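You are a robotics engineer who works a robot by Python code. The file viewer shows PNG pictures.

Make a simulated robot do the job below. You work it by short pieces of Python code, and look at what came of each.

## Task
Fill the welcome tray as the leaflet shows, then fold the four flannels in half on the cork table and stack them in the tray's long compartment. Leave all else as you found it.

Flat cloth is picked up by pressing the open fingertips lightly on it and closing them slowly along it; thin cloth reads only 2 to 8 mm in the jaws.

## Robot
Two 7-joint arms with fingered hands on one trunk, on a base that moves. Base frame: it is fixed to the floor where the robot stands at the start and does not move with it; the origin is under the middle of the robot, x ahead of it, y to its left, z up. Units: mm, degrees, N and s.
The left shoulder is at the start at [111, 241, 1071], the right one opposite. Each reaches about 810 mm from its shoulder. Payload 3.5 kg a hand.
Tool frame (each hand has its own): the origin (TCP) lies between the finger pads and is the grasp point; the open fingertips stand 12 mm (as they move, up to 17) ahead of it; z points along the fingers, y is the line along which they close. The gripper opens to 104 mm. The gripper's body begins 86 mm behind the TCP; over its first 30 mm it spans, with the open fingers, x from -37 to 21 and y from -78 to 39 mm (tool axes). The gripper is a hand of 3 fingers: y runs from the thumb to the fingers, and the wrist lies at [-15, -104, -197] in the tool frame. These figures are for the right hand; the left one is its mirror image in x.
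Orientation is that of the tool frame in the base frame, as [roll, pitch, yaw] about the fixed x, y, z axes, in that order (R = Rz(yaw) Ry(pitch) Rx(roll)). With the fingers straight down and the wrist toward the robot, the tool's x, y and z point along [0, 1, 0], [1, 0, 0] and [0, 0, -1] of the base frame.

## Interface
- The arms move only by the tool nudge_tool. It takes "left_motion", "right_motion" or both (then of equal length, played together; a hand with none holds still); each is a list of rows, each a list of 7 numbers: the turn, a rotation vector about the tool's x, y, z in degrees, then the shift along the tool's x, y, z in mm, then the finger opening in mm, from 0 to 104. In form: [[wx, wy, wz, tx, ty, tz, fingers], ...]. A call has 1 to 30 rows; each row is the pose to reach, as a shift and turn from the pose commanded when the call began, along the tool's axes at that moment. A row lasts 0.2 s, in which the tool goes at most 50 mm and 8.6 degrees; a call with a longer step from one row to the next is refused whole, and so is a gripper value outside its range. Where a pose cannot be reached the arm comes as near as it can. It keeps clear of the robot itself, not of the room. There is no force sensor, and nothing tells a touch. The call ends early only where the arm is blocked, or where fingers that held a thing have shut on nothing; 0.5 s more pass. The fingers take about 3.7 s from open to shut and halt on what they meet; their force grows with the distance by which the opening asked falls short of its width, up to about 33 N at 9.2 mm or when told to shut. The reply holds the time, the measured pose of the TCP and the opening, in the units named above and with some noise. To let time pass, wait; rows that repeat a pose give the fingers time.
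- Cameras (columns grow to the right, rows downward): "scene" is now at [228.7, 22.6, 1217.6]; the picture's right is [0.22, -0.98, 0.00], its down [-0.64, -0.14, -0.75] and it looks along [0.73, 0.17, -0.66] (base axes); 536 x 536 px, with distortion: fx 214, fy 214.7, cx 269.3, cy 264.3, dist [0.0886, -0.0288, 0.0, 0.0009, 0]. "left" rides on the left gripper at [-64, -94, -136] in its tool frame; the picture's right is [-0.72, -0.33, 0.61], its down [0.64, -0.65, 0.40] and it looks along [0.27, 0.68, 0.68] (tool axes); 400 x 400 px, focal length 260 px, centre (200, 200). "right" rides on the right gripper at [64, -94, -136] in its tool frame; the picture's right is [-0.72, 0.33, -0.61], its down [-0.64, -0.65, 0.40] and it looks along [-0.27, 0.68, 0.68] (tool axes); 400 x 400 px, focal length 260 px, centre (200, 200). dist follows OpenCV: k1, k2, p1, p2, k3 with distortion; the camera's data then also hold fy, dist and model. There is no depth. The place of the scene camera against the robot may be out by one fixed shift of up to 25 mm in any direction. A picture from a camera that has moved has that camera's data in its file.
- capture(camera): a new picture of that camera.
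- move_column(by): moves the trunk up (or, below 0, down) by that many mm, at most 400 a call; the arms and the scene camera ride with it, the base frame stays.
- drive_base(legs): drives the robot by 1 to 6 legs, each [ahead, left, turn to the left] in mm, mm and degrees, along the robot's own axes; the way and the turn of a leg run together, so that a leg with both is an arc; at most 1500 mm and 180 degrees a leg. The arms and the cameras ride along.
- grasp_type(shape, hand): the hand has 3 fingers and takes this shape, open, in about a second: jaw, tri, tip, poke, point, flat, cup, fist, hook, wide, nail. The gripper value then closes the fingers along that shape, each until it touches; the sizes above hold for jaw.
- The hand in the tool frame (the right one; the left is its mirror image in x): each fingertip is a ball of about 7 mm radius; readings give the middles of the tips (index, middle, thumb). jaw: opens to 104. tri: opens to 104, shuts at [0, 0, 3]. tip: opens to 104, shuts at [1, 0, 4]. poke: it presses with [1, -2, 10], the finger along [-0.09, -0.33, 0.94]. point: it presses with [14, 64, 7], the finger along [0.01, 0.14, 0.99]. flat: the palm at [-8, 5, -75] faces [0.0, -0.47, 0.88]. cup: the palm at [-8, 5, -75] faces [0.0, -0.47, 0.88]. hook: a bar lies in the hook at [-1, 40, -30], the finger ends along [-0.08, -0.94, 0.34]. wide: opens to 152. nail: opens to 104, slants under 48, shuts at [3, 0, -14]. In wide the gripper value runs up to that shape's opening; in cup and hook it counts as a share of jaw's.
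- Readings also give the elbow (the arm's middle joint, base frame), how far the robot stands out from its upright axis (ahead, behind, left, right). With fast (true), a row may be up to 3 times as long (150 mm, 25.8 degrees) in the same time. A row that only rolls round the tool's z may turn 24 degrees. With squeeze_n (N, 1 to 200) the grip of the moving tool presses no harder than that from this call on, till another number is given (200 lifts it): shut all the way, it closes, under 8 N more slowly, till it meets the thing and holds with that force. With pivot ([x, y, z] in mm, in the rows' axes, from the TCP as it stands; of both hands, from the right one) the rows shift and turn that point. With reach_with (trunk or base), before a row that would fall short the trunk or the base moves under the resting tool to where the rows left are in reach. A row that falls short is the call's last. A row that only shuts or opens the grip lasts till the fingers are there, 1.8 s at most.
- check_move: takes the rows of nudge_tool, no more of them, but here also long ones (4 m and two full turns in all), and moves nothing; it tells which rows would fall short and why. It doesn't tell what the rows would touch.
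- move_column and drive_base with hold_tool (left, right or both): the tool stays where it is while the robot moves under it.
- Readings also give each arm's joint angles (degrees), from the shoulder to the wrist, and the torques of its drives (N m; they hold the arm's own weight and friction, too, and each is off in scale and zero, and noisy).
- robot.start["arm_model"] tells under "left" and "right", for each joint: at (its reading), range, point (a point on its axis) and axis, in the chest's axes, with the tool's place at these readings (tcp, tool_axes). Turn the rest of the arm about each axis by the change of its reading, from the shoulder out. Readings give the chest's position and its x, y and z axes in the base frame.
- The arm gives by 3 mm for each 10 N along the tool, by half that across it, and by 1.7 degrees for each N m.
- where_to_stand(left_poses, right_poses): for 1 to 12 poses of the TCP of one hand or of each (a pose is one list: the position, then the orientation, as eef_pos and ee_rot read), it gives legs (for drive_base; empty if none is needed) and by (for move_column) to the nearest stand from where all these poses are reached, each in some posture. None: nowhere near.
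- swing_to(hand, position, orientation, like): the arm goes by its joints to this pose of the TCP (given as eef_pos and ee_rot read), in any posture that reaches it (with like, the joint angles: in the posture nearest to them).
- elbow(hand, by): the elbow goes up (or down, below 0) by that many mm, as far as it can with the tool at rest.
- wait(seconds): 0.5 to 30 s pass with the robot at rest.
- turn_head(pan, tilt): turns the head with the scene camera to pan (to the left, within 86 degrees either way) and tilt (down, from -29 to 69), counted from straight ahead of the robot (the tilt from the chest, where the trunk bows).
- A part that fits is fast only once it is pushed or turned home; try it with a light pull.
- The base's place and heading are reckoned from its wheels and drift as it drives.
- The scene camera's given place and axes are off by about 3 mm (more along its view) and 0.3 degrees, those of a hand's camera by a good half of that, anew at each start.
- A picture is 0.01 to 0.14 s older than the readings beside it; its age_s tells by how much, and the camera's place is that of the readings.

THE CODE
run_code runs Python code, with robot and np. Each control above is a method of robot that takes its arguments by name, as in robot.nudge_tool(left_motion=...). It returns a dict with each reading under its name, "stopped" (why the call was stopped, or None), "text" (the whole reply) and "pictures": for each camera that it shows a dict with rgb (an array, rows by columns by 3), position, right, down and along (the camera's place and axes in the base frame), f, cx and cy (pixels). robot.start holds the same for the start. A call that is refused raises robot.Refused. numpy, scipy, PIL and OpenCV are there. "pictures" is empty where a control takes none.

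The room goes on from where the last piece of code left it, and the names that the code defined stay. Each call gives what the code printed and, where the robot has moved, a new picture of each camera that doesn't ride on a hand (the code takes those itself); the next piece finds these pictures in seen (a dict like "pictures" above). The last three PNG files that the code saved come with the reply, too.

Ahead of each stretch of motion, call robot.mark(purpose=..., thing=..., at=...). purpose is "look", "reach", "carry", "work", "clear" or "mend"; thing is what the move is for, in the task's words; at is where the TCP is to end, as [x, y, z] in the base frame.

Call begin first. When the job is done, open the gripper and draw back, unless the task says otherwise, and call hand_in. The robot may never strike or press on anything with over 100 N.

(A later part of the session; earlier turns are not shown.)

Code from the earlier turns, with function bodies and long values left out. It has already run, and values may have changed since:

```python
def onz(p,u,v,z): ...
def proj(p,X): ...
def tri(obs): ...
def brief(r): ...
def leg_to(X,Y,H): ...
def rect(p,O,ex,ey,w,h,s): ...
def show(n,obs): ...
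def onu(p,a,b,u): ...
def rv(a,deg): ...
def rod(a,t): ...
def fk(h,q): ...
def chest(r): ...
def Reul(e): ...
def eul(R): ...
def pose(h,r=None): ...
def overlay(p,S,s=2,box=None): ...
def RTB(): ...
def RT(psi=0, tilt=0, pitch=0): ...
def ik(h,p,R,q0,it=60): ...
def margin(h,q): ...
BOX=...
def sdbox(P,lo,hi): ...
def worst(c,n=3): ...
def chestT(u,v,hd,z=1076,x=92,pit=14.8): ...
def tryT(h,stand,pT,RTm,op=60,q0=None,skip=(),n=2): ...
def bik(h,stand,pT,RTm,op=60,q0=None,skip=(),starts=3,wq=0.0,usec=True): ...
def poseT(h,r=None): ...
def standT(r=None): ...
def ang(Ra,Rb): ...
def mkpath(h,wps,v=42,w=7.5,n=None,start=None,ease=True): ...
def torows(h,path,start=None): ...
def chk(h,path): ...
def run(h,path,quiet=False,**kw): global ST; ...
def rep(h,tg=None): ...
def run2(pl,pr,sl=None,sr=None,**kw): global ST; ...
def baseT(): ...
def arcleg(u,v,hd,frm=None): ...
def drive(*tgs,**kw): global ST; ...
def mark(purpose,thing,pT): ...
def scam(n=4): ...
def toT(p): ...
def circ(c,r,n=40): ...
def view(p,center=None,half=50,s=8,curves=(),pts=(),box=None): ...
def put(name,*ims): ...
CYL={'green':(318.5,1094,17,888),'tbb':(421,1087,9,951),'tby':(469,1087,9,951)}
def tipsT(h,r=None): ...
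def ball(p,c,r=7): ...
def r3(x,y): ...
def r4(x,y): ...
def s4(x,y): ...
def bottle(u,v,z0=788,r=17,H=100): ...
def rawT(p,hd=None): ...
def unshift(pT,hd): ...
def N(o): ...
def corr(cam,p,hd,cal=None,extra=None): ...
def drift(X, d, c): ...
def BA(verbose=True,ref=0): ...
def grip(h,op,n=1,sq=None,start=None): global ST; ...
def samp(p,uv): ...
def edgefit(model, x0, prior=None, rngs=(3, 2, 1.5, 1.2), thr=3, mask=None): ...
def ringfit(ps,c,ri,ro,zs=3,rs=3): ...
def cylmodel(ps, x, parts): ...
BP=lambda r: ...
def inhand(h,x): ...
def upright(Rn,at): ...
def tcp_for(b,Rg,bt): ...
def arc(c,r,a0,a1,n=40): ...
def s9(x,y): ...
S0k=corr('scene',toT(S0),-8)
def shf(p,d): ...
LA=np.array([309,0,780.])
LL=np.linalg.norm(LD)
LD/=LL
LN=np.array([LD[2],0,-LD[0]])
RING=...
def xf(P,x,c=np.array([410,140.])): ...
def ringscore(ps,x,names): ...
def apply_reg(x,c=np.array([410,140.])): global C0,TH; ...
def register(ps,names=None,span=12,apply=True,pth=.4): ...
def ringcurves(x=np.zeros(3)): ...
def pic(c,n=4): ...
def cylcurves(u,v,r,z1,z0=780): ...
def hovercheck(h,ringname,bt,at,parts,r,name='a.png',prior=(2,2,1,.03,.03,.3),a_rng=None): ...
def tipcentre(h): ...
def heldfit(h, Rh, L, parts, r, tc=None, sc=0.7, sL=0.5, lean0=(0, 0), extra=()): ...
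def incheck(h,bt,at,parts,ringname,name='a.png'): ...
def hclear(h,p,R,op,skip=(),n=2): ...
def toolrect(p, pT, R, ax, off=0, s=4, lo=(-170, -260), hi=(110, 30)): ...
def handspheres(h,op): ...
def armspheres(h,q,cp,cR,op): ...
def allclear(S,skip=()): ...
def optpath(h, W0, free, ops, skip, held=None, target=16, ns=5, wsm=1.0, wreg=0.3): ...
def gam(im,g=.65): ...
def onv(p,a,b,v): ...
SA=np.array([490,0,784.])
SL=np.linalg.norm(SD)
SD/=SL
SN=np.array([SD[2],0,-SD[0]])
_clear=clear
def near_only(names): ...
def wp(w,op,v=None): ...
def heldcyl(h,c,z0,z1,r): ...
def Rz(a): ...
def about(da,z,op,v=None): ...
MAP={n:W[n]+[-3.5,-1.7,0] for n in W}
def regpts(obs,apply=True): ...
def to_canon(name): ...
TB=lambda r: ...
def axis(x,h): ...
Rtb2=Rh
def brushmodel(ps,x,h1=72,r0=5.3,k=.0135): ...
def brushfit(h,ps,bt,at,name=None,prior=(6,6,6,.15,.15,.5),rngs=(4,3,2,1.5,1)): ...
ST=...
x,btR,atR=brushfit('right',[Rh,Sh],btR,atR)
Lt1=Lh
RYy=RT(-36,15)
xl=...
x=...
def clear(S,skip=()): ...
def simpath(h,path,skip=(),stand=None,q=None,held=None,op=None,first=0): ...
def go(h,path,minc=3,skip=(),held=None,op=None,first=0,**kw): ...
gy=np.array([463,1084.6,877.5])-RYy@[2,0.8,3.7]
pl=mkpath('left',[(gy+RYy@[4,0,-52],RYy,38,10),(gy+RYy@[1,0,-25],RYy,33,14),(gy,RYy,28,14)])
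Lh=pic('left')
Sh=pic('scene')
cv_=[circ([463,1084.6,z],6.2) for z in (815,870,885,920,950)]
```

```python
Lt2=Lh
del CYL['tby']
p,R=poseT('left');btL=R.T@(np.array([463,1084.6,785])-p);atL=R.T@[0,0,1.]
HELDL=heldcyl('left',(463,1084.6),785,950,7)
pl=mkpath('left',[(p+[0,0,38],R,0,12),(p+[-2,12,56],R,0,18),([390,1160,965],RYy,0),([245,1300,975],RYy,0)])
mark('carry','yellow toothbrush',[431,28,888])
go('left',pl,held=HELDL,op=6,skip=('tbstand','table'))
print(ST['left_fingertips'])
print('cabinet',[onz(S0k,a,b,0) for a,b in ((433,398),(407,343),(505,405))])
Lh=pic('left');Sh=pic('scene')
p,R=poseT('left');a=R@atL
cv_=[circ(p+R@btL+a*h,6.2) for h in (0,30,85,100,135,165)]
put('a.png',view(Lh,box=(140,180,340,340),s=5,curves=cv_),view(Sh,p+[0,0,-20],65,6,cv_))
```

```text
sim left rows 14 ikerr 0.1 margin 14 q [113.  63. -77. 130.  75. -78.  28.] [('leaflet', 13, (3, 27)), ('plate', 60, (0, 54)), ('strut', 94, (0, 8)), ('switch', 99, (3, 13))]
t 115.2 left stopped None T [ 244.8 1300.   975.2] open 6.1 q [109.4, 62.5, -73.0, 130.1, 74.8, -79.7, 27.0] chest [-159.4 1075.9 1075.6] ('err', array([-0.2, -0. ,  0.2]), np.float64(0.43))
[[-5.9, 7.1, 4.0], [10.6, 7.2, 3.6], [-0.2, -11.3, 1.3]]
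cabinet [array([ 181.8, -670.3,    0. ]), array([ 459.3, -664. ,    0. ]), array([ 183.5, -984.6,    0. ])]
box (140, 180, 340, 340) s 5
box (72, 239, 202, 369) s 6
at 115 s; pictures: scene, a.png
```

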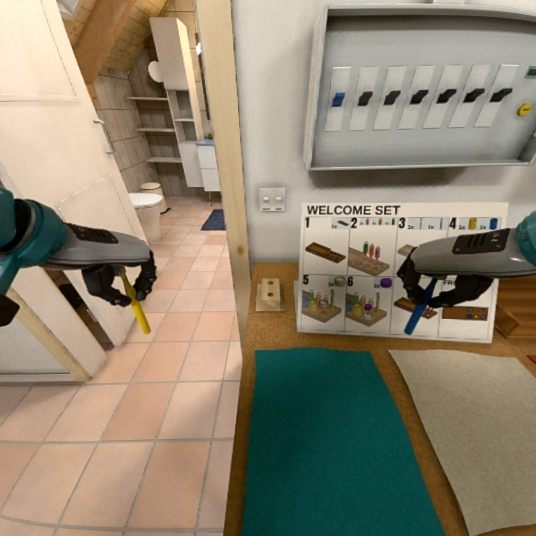

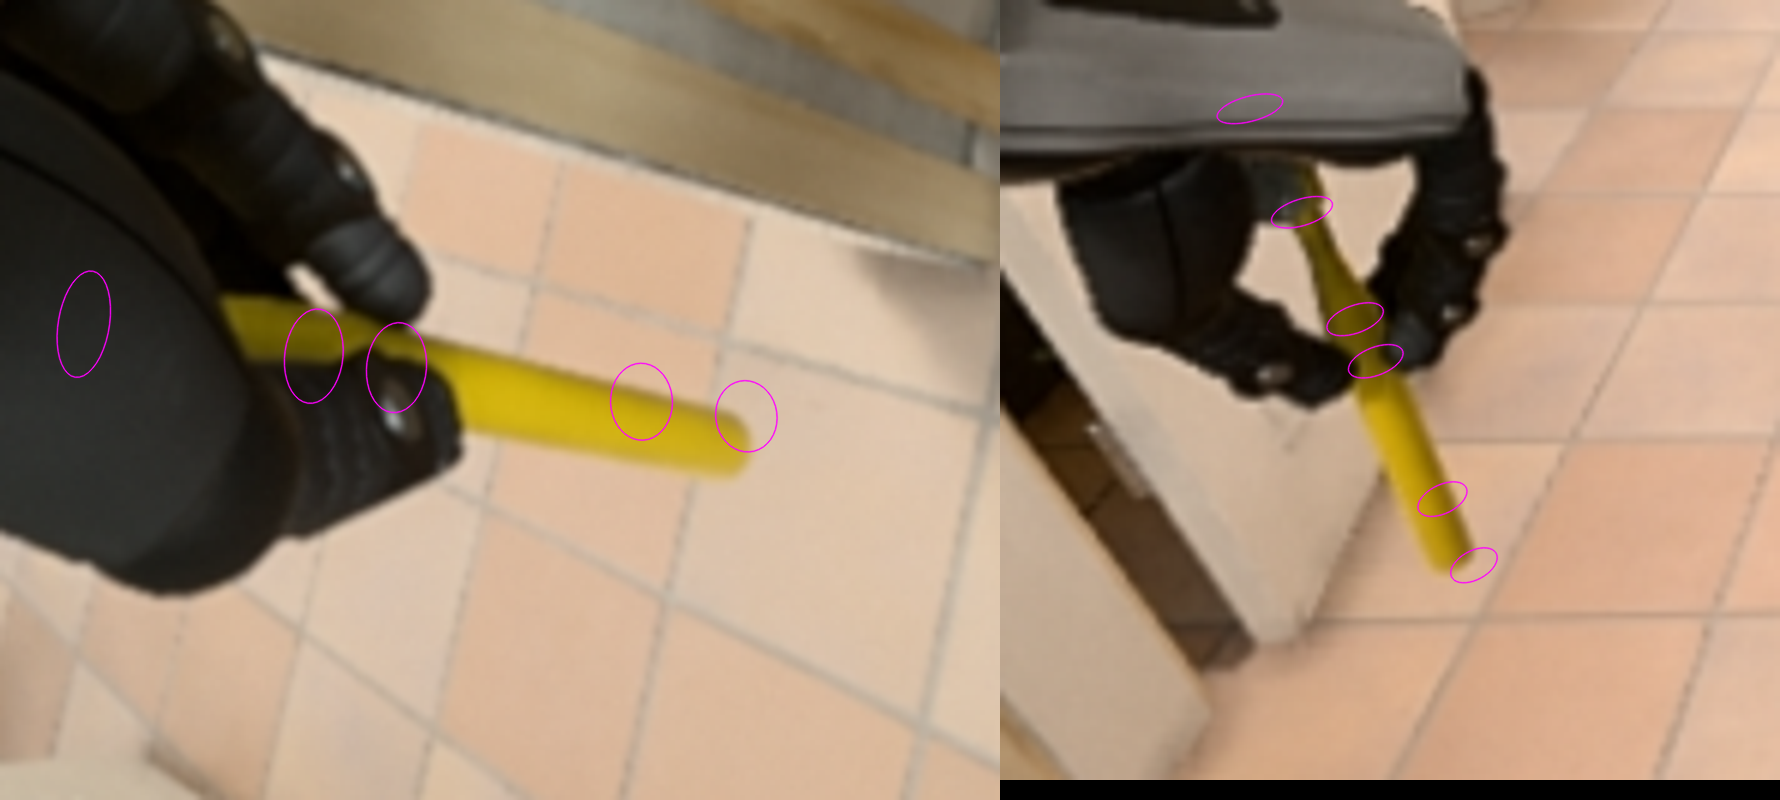

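```python
Xb,e=tri([(Lh,140+725/5,180+445/5),(Sh,72+(1452-1000)/6,239+560/6)]);print(Xb,e)
p,R=poseT('left');b0=R.T@(Xb-p);a0=np.array([2,0,3.7])-b0;a0/=np.linalg.norm(a0)
x,btL,atL=brushfit('left',[Lh,Sh],b0,a0,'a.png')
Rh=pic('right');x,btR,atR=brushfit('right',[Rh,Sh],btR,atR)
RR=upright(RT(45,-14),atR);RL=upright(RT(-36,15),atL)
for st in [(-245,130,0),(-245,80,-5),(-245,100,-10),(-245,60,0)]:
    s=chestT(*st)
    print(st,bik('right',s,tcp_for([465,58,825],RR,btR),RR,10,q0=ST['right_joint angles'],starts=1),bik('left',s,tcp_for([431,28,825],RL,btL),RL,10,q0=ST['left_joint angles'],starts=1),sep='\n  ')
print(hclear('right',tcp_for([465,58,792],RR,btR),RR,26,n=3))
CYL['tbb']=(465.2,57.8,7,958);print(hclear('left',tcp_for([431,28,792],RL,btL),RL,26,n=3));del CYL['tbb']
```

```text
[ 247.5 1308.6  882.4] [0.4, 0.4]
  edgefit n [27, 30, 14, 30, 30, 14] med px 0.15
brush [ 247.3 1308.6  882.2   -0.    -0.1    5.3] lean [-1.  -3.8] in tool [-16.3  -2.7  92. ] [ 20.    2.1 -98. ] axis near tips [ 1.9 -0.8  3. ] L 90.8
box (190, 196, 330, 336) s 6
box (95, 274, 185, 364) s 9.3
  edgefit n [29, 27, 14, 30, 30, 14] med px 0.16
brush [250.2 837.8 880.5  -0.1   0.1   5.3] lean [-4.1  5.9] in tool [17.7 -2.9 94.3] [-22.6   3.7 -97.3] axis near tips [-3.3  0.5  4. ] L 92.8
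(-245, 130, 0)
  (array([100.,  19., -73.,  69.,  66., -64.,   1.]), 0.0, 42, [('pinkcap', 24, 0), ('pink', 42, 0)])
  (array([109., -10., -88.,  49.,  67., -63.,  24.]), 0.2, 13, [('pinkcap', 59, 9), ('pink', 65, 18)])
(-245, 80, -5)
  (array([104.,   1., -77.,  52.,  69., -60.,  -2.]), 0.0, 24, [('pinkcap', 24, 0), ('pink', 42, 0)])
  (array([105.,  10., -82.,  72.,  59., -70.,  30.]), 0.0, 33, [('pinkcap', 59, 9), ('pink', 65, 18)])
(-245, 100, -10)
  (array([108.,  -7., -86.,  41.,  82., -55.,  -9.]), 0.2, 16, [('pinkcap', 24, 0), ('pink', 42, 0)])
  (array([105.,  16., -83.,  77.,  58., -72.,  34.]), 0.0, 39, [('pinkcap', 59, 9), ('pink', 65, 18)])
(-245, 60, 0)
  (array([103.,   8., -76.,  61.,  65., -63.,   5.]), 0.0, 31, [('pinkcap', 24, 0), ('pink', 42, 0)])
  (array([105.,   5., -81.,  66.,  60., -68.,  25.]), 0.0, 28, [('pinkcap', 59, 9), ('pink', 65, 18)])
[('pinkcap', 10, 2), ('pink', 12, 0), ('orangecap', 51, 4)]
[('tbb', 22, 9), ('pink', 48, 18), ('pinkcap', 54, 18)]
at 115 s; pictures: a.png
```

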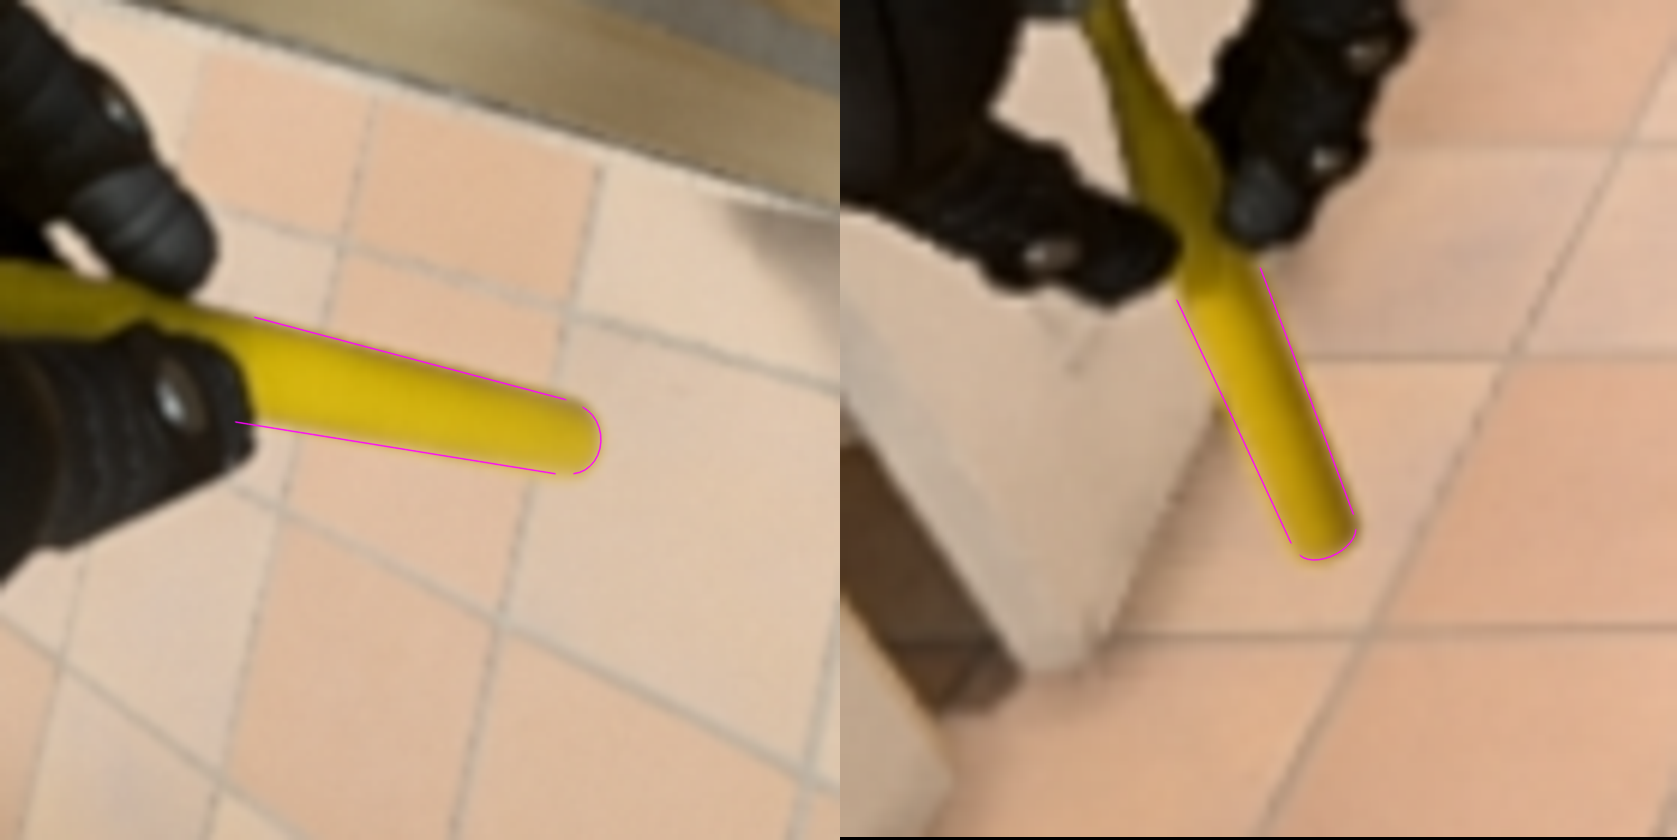

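```python
mark('carry','blue toothbrush',[465,58,888])
drive((-250,70,0))
Rh=pic('right');Lh=pic('left');Sh=pic('scene')
xs=register([Sh],['tblue','tyellow','blue','yellow','white'],apply=False,span=30,pth=1.5)
put('a.png',view(Sh,[410,140,811],70,7,ringcurves(xs)),view(Lh,box=(0,0,400,400),s=2.4,curves=ringcurves(xs)))
```

```text
t 121.0 stopped None baseT [-249.5   85.6    0.4] L [247.8 305.6 975.4] R [ 240.3 -144.4  975.3]
  edgefit n [3, 50, 46, 42, 31, 47, 50, 45, 50, 50] med px 0.31
reg (np.float32(76.70511), np.int64(0), np.int64(0)) [-0.03 -0.54 -0.16]
box (181, 227, 321, 367) s 7
box (0, 0, 400, 400) s 2.4
at 121 s; pictures: scene, a.png
```

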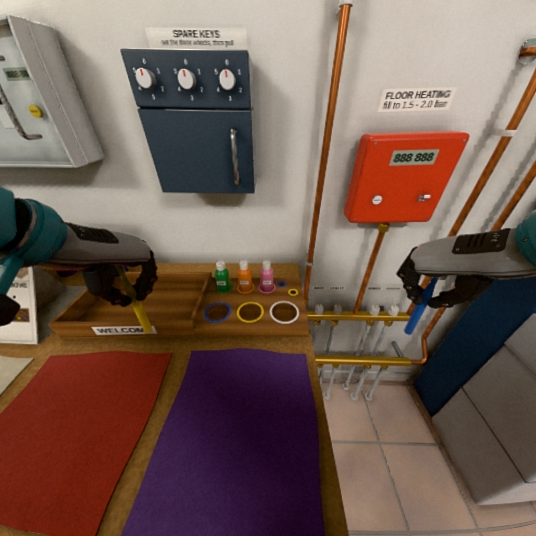

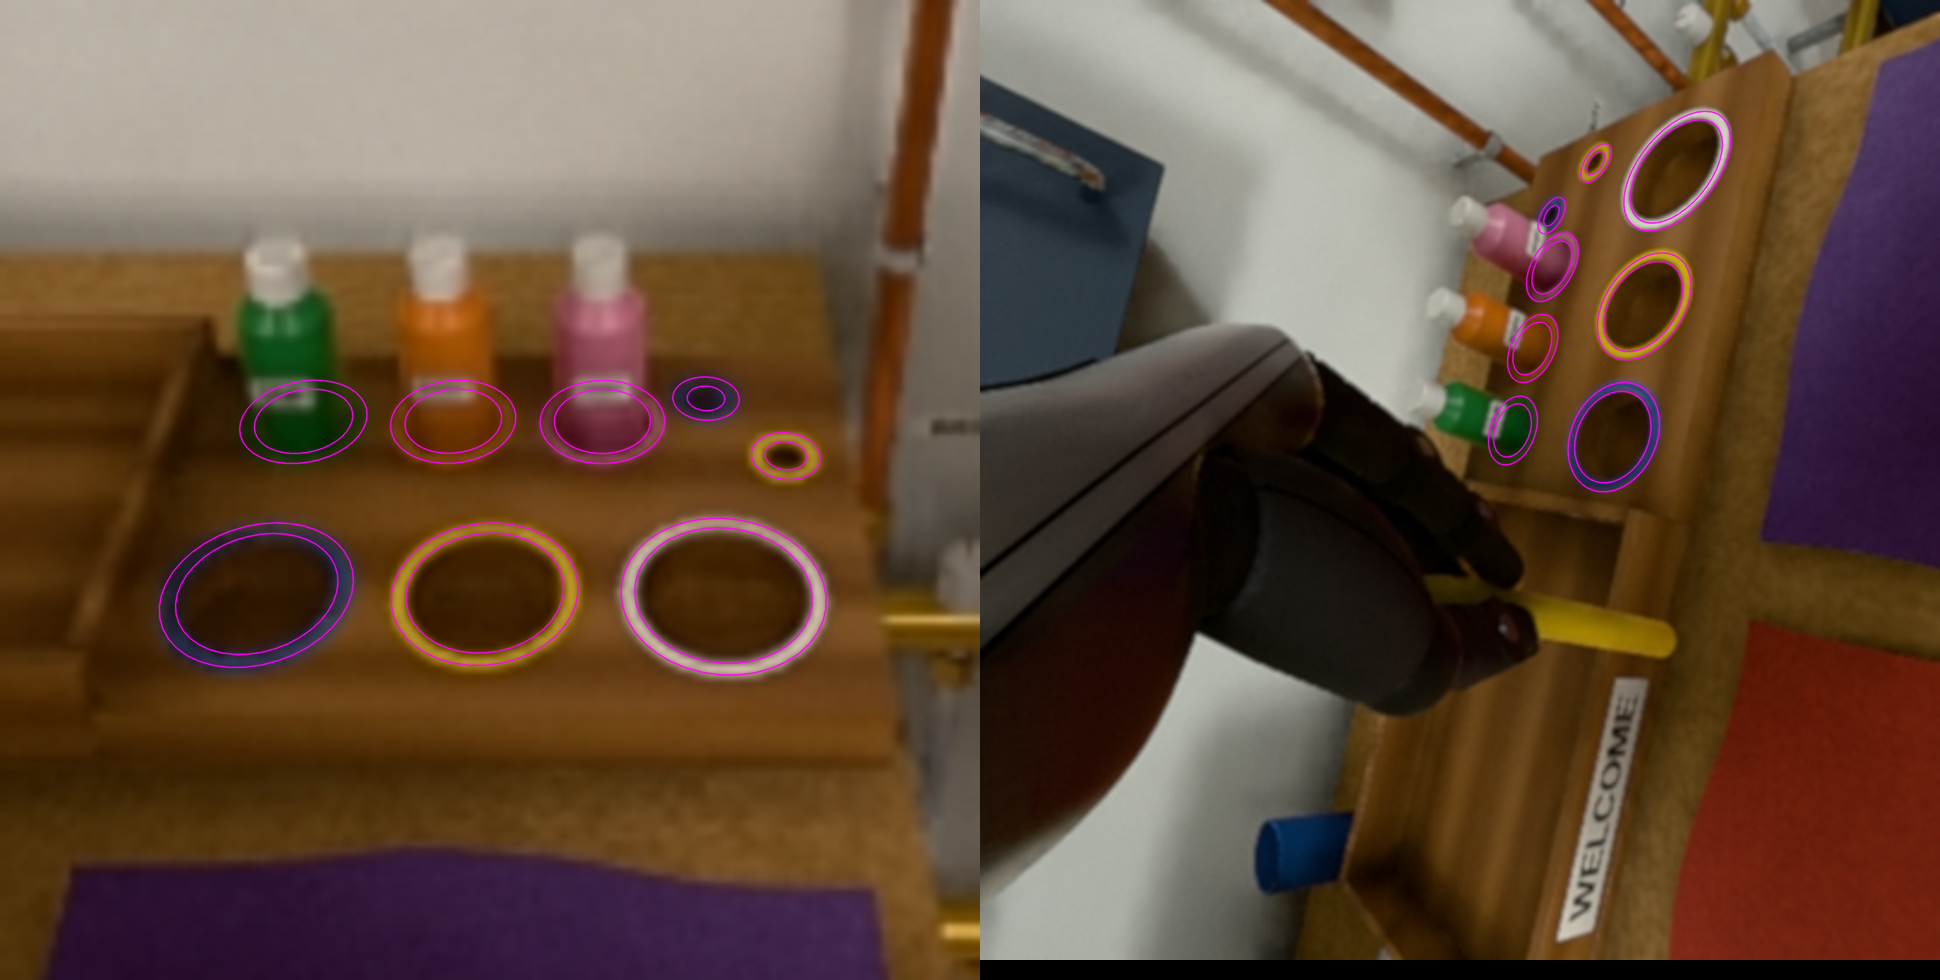

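```python
x,btR,atR=brushfit('right',[Rh,Sh],btR,atR)
x,btL,atL=brushfit('left',[Lh,Sh],btL,atL)
def heldline(bt,at,L,r,n=8): return np.c_[bt+np.linspace(r,L-r,n)[:,None]*at,np.full(n,r)]
RR=upright(RT(47,-14),atR);c=RING['tblue']
pr=mkpath('right',[(tcp_for([420,20,858],RR,btR),RR,0),(tcp_for([c[0],c[1],823],RR,btR),RR,0,22)])
go('right',pr,held=heldline(btR,atR,165,6.5),op=6)
def brushhover(h,ring,bt,at,ps=None):
    Rh=pic(h);Sh=pic('scene');Oh=pic('left' if h=='right' else 'right')
    x,b,a=brushfit(h,[Rh],bt,at,prior=(3,3,.4,.08,.08,.05))
    x2,b2,a2=brushfit(h,[Rh,Sh],bt,at,prior=(3,3,.6,.08,.08,.05))
    g=RING[ring];az=np.degrees(np.arctan2(*(Rh['position']-g[:3])[1::-1]))
    xr=edgefit(lambda y:[(Rh,arc(np.r_[y,g[2]],g[4],az-125,az+125)),(Rh,arc(np.r_[y,g[2]],g[3],az-90,az+90))],g[:2],[3,3],rngs=(2.5,1.5,1));print('ring',xr,'map',g[:2])
    rings=[circ(np.r_[xr,g[2]],rr) for rr in g[3:]]
    put('a.png',*[view(q,x[:3]+[0,0,15],hf,s_,[c_ for _,c_ in brushmodel([q],x[:5])]+rings) for q,hf,s_ in ((Rh,50,8),(Sh,25,12),(Oh,30,9))])
    return (b,a),(b2,a2),xr
f1,f2,xr=brushhover('right','tblue',btR,atR)
```

```text
edgefit n [26, 28, 14, 30, 30, 14] med px 0.12
brush [ 251.1 -156.9  880.3   -0.1    0.1    5.5] lean [-4.1  6.4] in tool [17.1 -2.9 94.9] [-22.    4.2 -97.5] axis near tips [-3.4  1.   4. ] L 93.2
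  edgefit n [23, 29, 13, 30, 29, 13] med px 0.21
brush [250.8 312.  883.4  -0.   -0.    6. ] lean [-0.6 -2.4] in tool [-17.5  -1.1  90.5] [ 22.4   1.4 -97.5] axis near tips [2.6 0.1 3.1] L 89.7
 sim right rows 11 ikerr 0.1 margin 16 q [104.  12. -80.  62.  71. -60.   1.] [('trayblock', 12, (10, 54)), ('pink', 20, (10, 54)), ('pinkcap', 23, (10, 0)), ('table', 43, (10, 54))]
t 123.6 right stopped None T [461.8  59.8 919.2] open 2.9 q [105.8, 12.3, -83.3, 61.6, 73.9, -57.7, 1.3] chest [-157.9   84.1 1076.4] ('err', array([ 0.4, -0. , -0.1]), np.float64(0.23))
  edgefit n [26, 22, 14] med px 0.09
brush [466.3  60.4 822.9   0.3  -0.    6.2] lean [19.4 -0.9] in tool [18.5 -0.3 94.6] [-44.7  24.5 -86. ] axis near tips [-20.8  21.3  18.9] L 88.0
  edgefit n [30, 23, 14, 30, 30, 10] med px 0.17
brush [467.4  60.6 822.9   0.   -0.    5.8] lean [ 0.8 -1.9] in tool [17.8  0.6 94.8] [-25.4   2.5 -96.7] axis near tips [-5.9  2.9  4.4] L 93.4
  edgefit n [40, 40] med px 0.19
ring [465.1  57.6] map [465.2  57.8]
box (72, 215, 172, 315) s 8
box (255, 251, 305, 301) s 12
box (196, 54, 256, 114) s 9
at 124 s; pictures: scene, a.png
```

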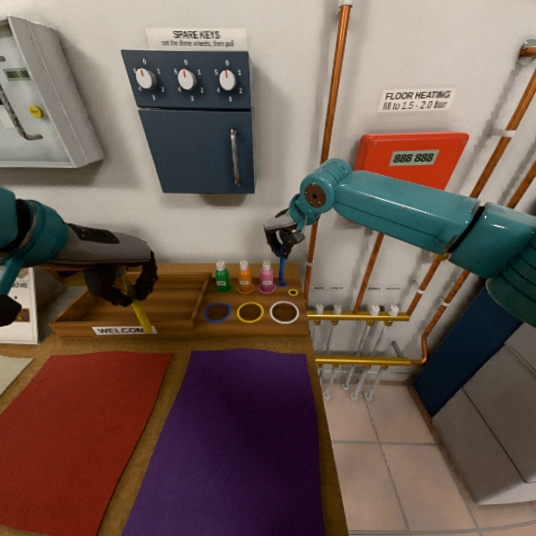

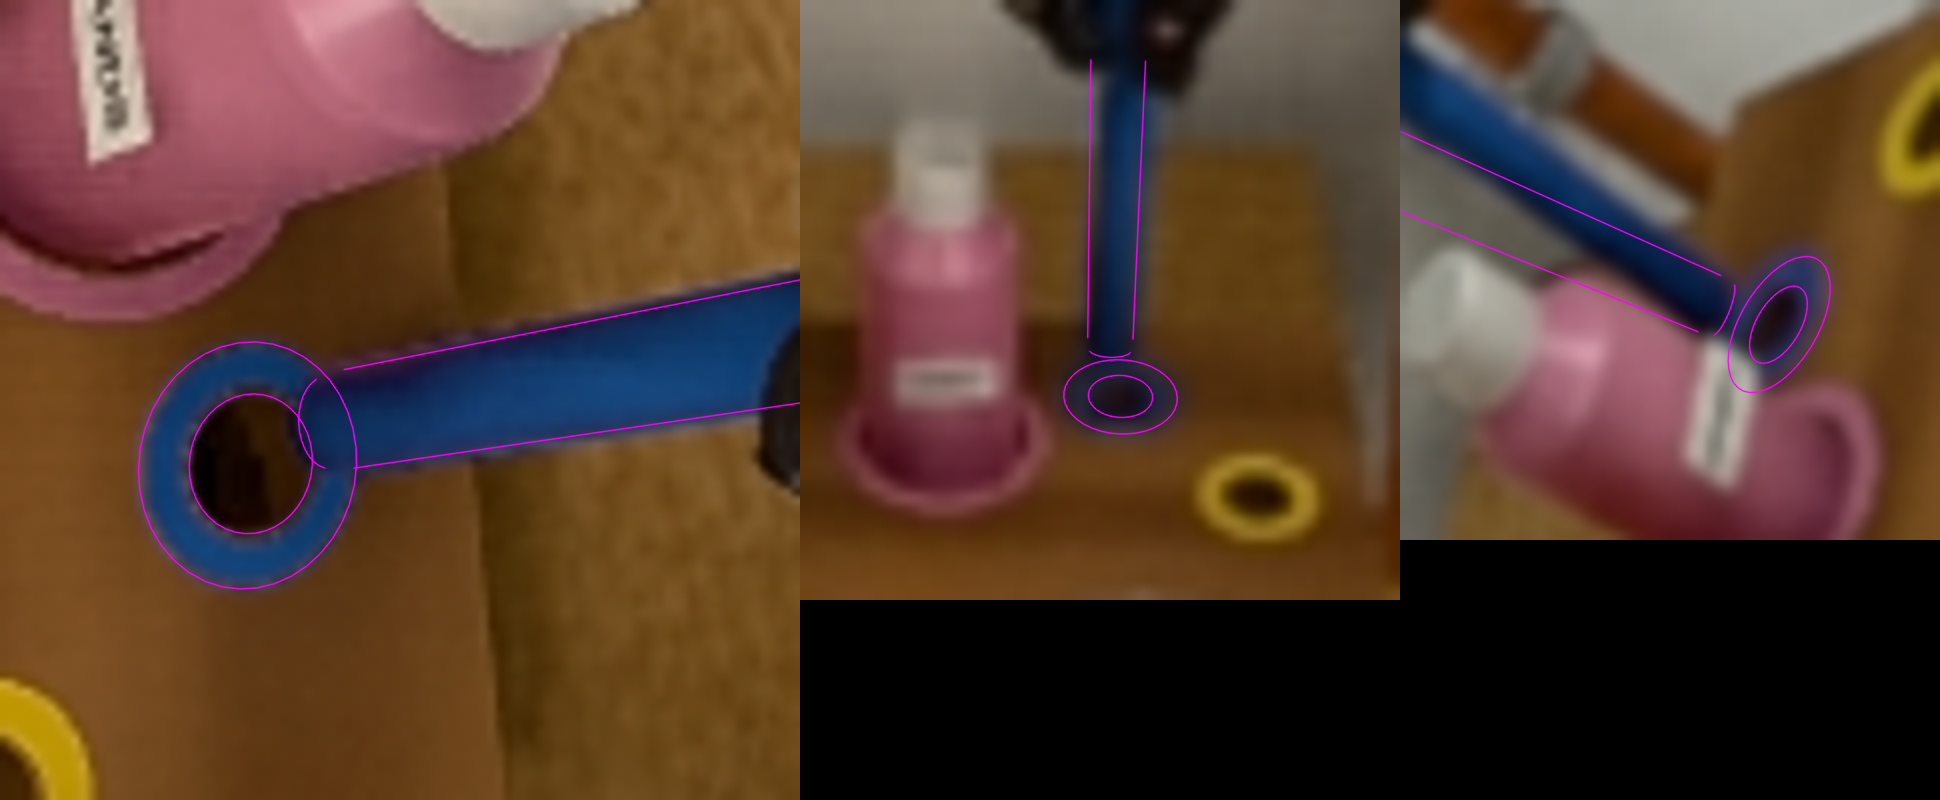

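```python
def brushfit3(h,ps,bt,at,r0=5.5):
    p,R=poseT(h);tc=np.array([-3.3 if h=='right' else 2.3,.3,3.8]);L=np.linalg.norm(bt-tc)
    def mk(y):
        c=p+R@(tc+[y[0],y[1],0]);a=np.array([y[2],y[3],1.]);a/=np.linalg.norm(a);return np.r_[c-a*(L+y[4]),y[2],y[3]]
    a=R@(tc-bt);a=a[:2]/a[2]
    y=edgefit(lambda y:brushmodel(ps,mk(y),r0=r0),np.r_[0,0,a,0],[.6,.6,.1,.1,.6],rngs=(4,3,2,1.5,1),mask=7)
    x=mk(y);b,a_=inhand(h,x);print('brush tip',x[:3],'lean',x[3:]*57.3,'y',y,'in tool',b);return x,b,a_
def brushhover(h,ring,bt,at):
    Rh=pic(h);Sh=pic('scene');Oh=pic('left' if h=='right' else 'right')
    brushfit3(h,[Rh],bt,at)
    x,b,a=brushfit3(h,[Rh,Sh],bt,at)
    g=RING[ring];az=np.degrees(np.arctan2(*(Rh['position']-g[:3])[1::-1]))
    xr=edgefit(lambda y:[(Rh,arc(np.r_[y,g[2]],g[4],az-125,az+125)),(Rh,arc(np.r_[y,g[2]],g[3],az-90,az+90))],g[:2],[3,3],rngs=(2.5,1.5,1));print('ring',xr,'map',g[:2])
    rings=[circ(np.r_[xr,g[2]],rr) for rr in g[3:]]
    put('a.png',*[view(q,x[:3]+[0,0,15],hf,s_,[c_ for _,c_ in brushmodel([q],x[:5],r0=5.5)]+rings) for q,hf,s_ in ((Rh,50,8),(Sh,25,12),(Oh,30,9))])
    return b,a,xr
btR,atR,xr=brushhover('right','tblue',f2[0],f2[1])
RR=upright(RT(47,-14),atR)
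go('right',mkpath('right',[(tcp_for([xr[0],xr[1],815],RR,btR),RR,0,5)]),op=6)
btR,atR,xr=brushhover('right','tblue',btR,atR)
```

```text
edgefit n [21, 28, 13] med px 0.19
brush tip [467.3  59.9 823. ] lean [-0.7 -0.8] y [-0.   1.6 -0.  -0.  -0. ] in tool [17.4  0.  94.8]
  edgefit n [28, 22, 13, 30, 30, 9] med px 0.15
brush tip [467.2  60.7 823. ] lean [-1.3 -1.9] y [ 0.1  0.1 -0.  -0.  -0.1] in tool [18.1  0.6 94.7]
  edgefit n [40, 40] med px 0.18
ring [465.1  57.6] map [465.2  57.8]
box (72, 215, 172, 315) s 8
box (255, 251, 305, 301) s 12
box (195, 54, 255, 114) s 9
 sim right rows 4 ikerr 0.0 margin 33 q [104.  10. -81.  59.  72. -60.  -1.] [('pinkcap', 18, (3, 0)), ('pink', 33, (3, 0)), ('orangecap', 64, (3, 4)), ('key', 67, (0, 17))]
t 124.5 right stopped None T [461.4  59.9 911.3] open 3.6 q [105.6, 10.8, -83.7, 59.3, 74.4, -58.9, 0.0] chest [-157.9   84.  1076.4] ('err', array([-0.5, -0.1, -0. ]), np.float64(0.37))
  edgefit n [29, 22, 6] med px 0.31
brush tip [463.2  56.9 815. ] lean [0.9 0.3] y [ 0.  0.  0.  0. -0.] in tool [18.4 -1.3 94.6]
  edgefit n [21, 22, 5, 26, 25, 13] med px 0.16
brush tip [455.4  55.8 809.3] lean [5.9 1.5] y [0.  1.4 0.1 0.  6.3] in tool [24.5 -7.4 99. ]
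  edgefit n [40, 40] med px 0.17
ring [465.   57.6] map [465.2  57.8]
box (59, 220, 159, 320) s 8
box (257, 257, 307, 307) s 12
box (206, 54, 266, 114) s 9
at 125 s; pictures: scene, a.png
```

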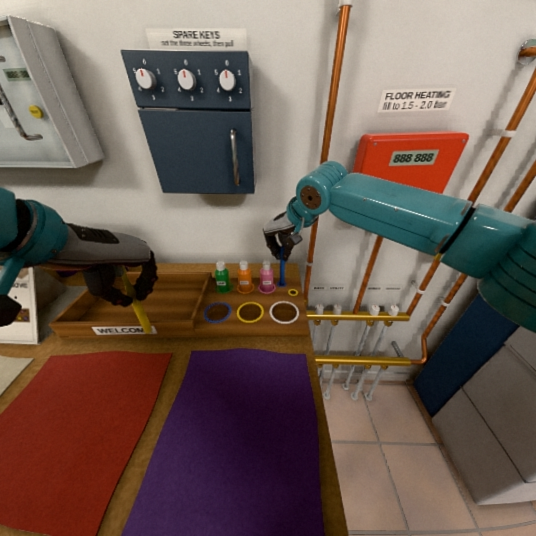

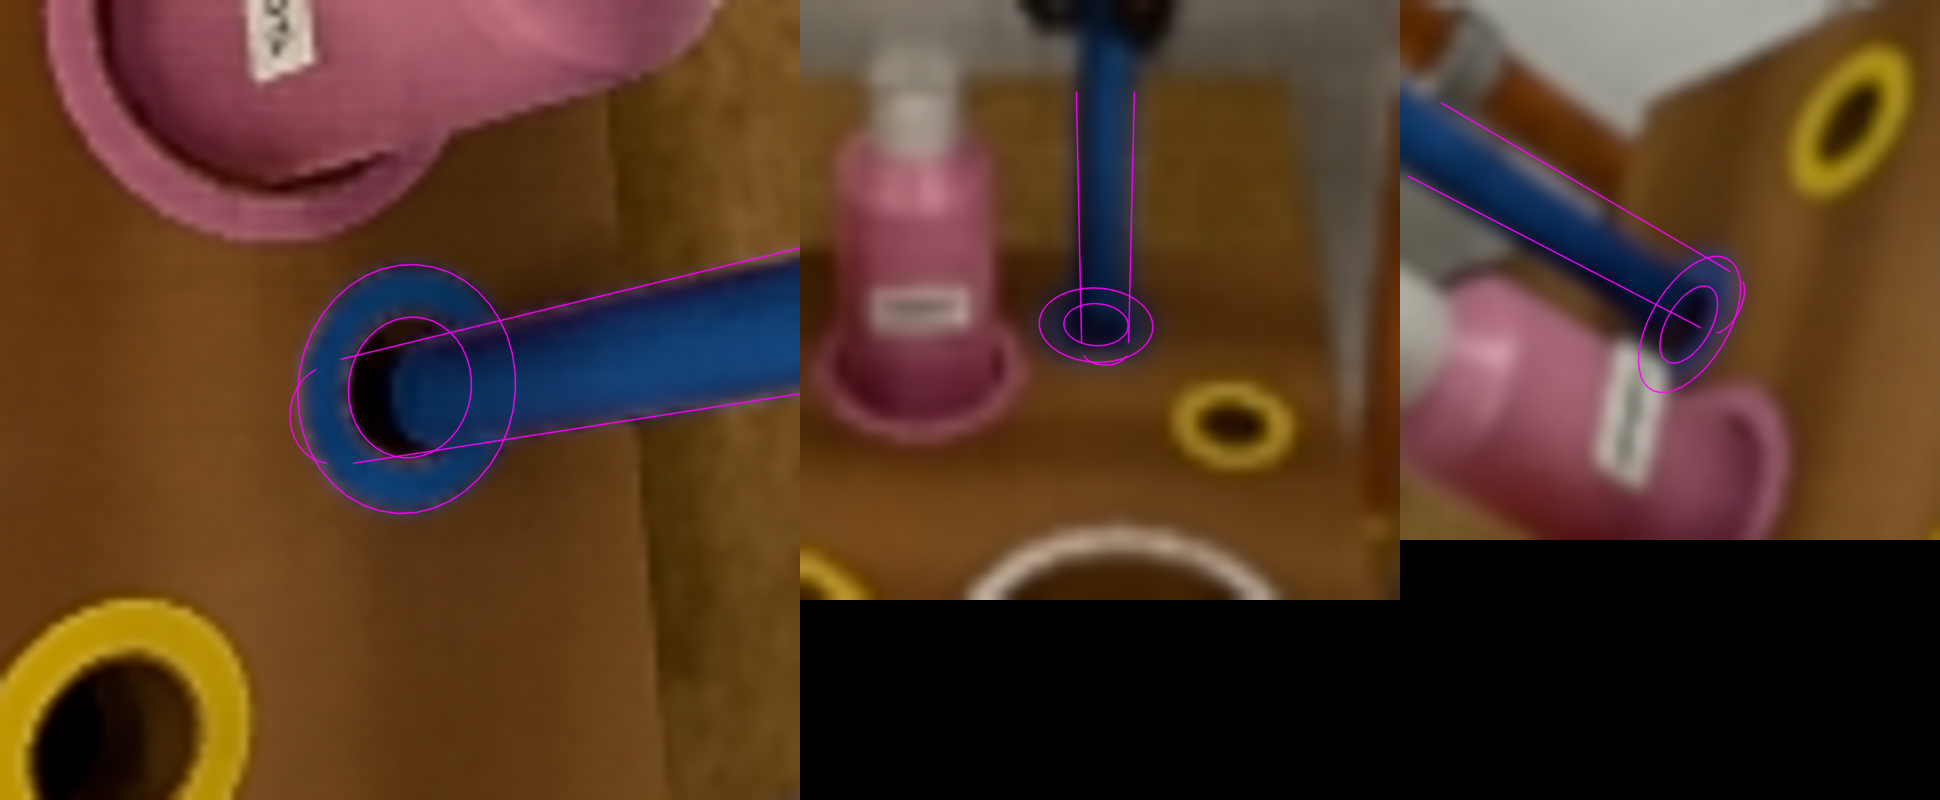

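```python
def brushfit3(h,ps,bt,at,r0=5.5,h0=18,rngs=(2.5,1.8,1.2)):
    p,R=poseT(h);tc=np.array([-3.3 if h=='right' else 2.3,.3,3.8]);L=np.linalg.norm(bt-tc)
    def mk(y):
        c=p+R@(tc+[y[0],y[1],0]);a=np.array([y[2],y[3],1.]);a/=np.linalg.norm(a);return np.r_[c-a*L,y[2],y[3]]
    def md(y):
        o=brushmodel(ps,mk(y),r0=r0);return [(q,(c[6:] if len(c)==30 else c)) for q,c in o if len(c)==30 or q is ps[0]]
    a=R@(tc-bt);a=a[:2]/a[2]
    y=edgefit(md,np.r_[0,0,a],[.6,.6,.1,.1],rngs=rngs,mask=0)
    x=mk(y);b,a_=inhand(h,x);print('brush tip',x[:3],'lean',x[3:]*57.3,'y',y,'in tool',b);return x,b,a_
Rh=pic('right');Sh=pic('scene')
x,btR,atR=brushfit3('right',[Rh],np.array([18.1,0.,94.7]),None)
g=RING['tblue']
put('a.png',gam(view(Rh,x[:3]+[0,0,5],25,16,[c_ for _,c_ in brushmodel([Rh],x[:5],r0=5.5)]+[circ(g[:3],g[3]),circ([x[0],x[1],811],5.5)])))
```

```text
edgefit n [23, 23, 14] med px 0.29
brush tip [464.1  56.4 815. ] lean [0.6 0.9] y [0.  0.6 0.  0. ] in tool [17.5 -1.1 94.8]
box (90, 243, 140, 293) s 16
at 125 s; pictures: a.png
```

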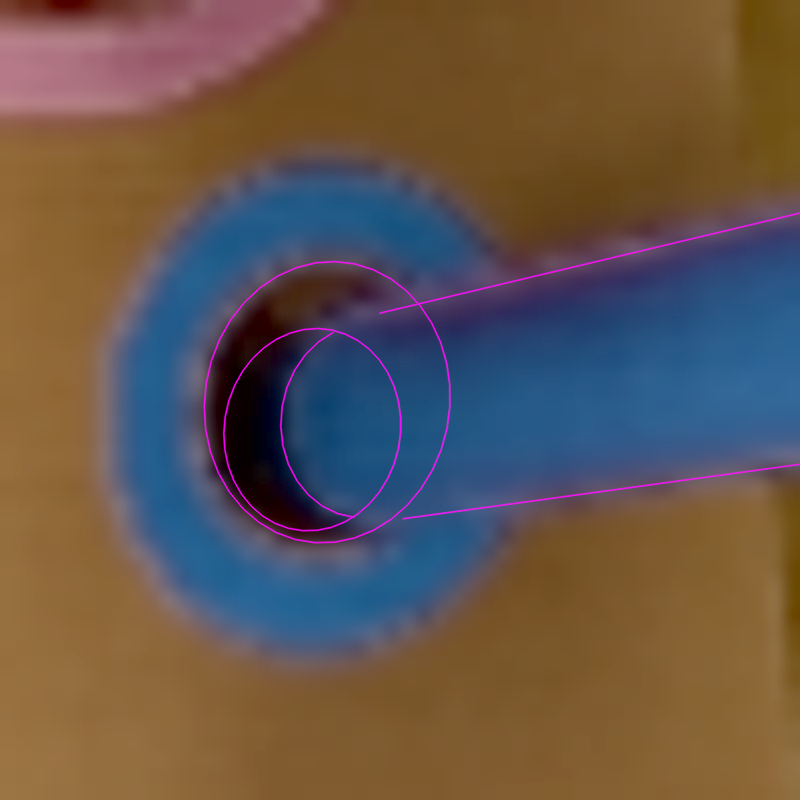

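```python
p,R=poseT('right');d=np.array([1.1,1.1,0])
go('right',mkpath('right',[(p+d+[0,0,-2],R,0,2),(p+d+[0,0,-16],R,0,5)]),op=6)
def brushlook(h,bt,at,ring):
    Rh=pic(h);Sh=pic('scene');p,R=poseT(h);a=R@at;x=np.r_[p+R@bt,a[:2]/a[2]];g=RING[ring];print(ST[h+'_fingertips'],x)
    put('a.png',*[gam(view(q,x[:3]+[0,0,35],hf,s_,[c_ for _,c_ in brushmodel([q],x,r0=5.5)]+[circ(g[:3],g[3])])) for q,hf,s_ in ((Rh,60,7),(Sh,30,12))])
brushlook('right',btR,atR,'tblue')
```

```text
sim right rows 6 ikerr 0.0 margin 33 q [102.  10. -80.  59.  70. -59.  -1.] [('pinkcap', 11, (5, 1)), ('pink', 18, (5, 0)), ('orangecap', 55, (5, 4)), ('orange', 63, (5, 3))]
t 126.1 right stopped None T [462.4  61.3 895.3] open 3.6 q [105.3, 10.7, -86.5, 59.2, 75.1, -56.4, 0.7] chest [-157.6   83.9 1075.6] ('err', array([-0.1,  0.3,  0. ]), np.float64(0.1))
[[7.2, 7.4, 3.6], [-11.3, 9.0, 2.9], [-0.4, -10.6, 2.9]] [465.2  57.7 799.    0.    0. ]
box (76, 205, 196, 325) s 7
box (251, 247, 311, 307) s 12
at 126 s; pictures: scene, a.png
```

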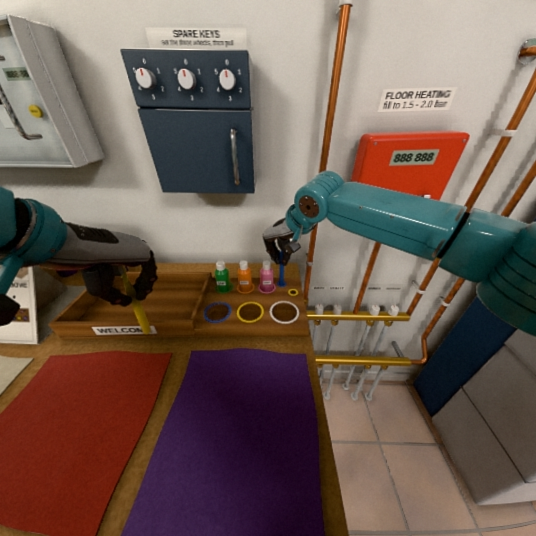

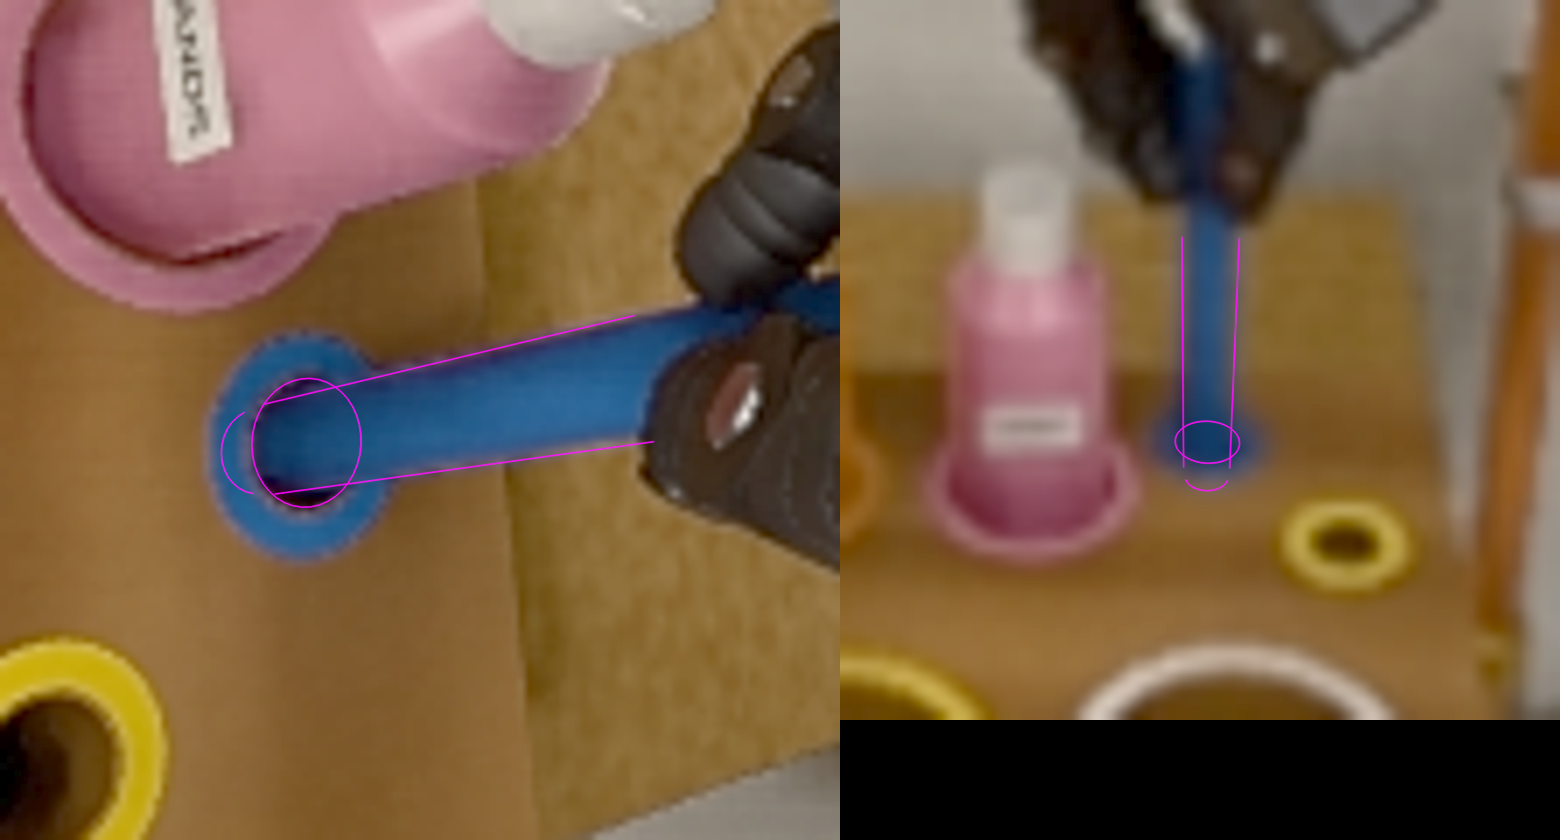

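```python
p,R=poseT('right')
go('right',mkpath('right',[(p+[0,0,-13],R,0,5)]),op=6)
mark('clear','blue toothbrush',[300,-100,1000])
grip('right',32)
CYL['tbb']=(465.2,57.8,7,955)
p,R=poseT('right')
pr=mkpath('right',[(p+R@[4,0,-45],R,38,18),(p+R@[10,0,-95],R,44,30),([330,-40,1010],RT(35,-5),60),([240,-150,1000],RT(30,0),72)])
go('right',pr,minc=2)
Sh=pic('scene');Lh=pic('left')
put('a.png',gam(view(Sh,[465,58,870],45,9,[circ([465.2,57.8,z],6.5) for z in (811,950,957)])),gam(view(Lh,[465,58,870],60,6.7,[circ([465.2,57.8,z],6.5) for z in (811,950,957)])))
```

```text
sim right rows 5 ikerr 0.0 margin 34 q [102.  11. -82.  59.  71. -57.   0.] [('pinkcap', 6, (4, 3)), ('pink', 9, (4, 0)), ('orangecap', 49, (4, 4)), ('orange', 55, (4, 4))]
t 127.3 right stopped None T [462.8  61.7 885.8] open 3.9 q [104.2, 10.7, -86.7, 59.2, 74.1, -55.4, 1.0] chest [-158.2   83.9 1075.7] ('err', array([0.5, 0.4, 3.5]), np.float64(0.23))
t 128.9 right stopped None T [462.8  60.9 882.1] open 30.4 q [103.9, 10.7, -86.8, 59.2, 74.1, -55.3, 1.0] chest [-157.7   83.9 1075.6] 
 tips [[6.1, 22.0, 4.0], [-10.4, 23.1, 4.0], [0.0, -23.9, 3.3]]
 sim right rows 14 ikerr 0.0 margin 21 q [114.  68. -73. 123.  90. -76.  28.] [('pinkcap', 6, (1, 0)), ('tbb', 7, (0, 31)), ('pink', 11, (0, 0)), ('keyhandle', 45, (4, 8))]
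t 132.3 right stopped None T [ 238.1 -148.1 1000.9] open 73.3 q [114.7, 67.5, -73.9, 123.8, 89.7, -76.1, 29.2] chest [-157.3   84.  1074.7] ('err', array([-1.9,  1.9,  0.9]), np.float64(0.2))
box (237, 222, 327, 312) s 9
box (152, 13, 272, 133) s 6.7
at 132 s; pictures: scene, a.png
```

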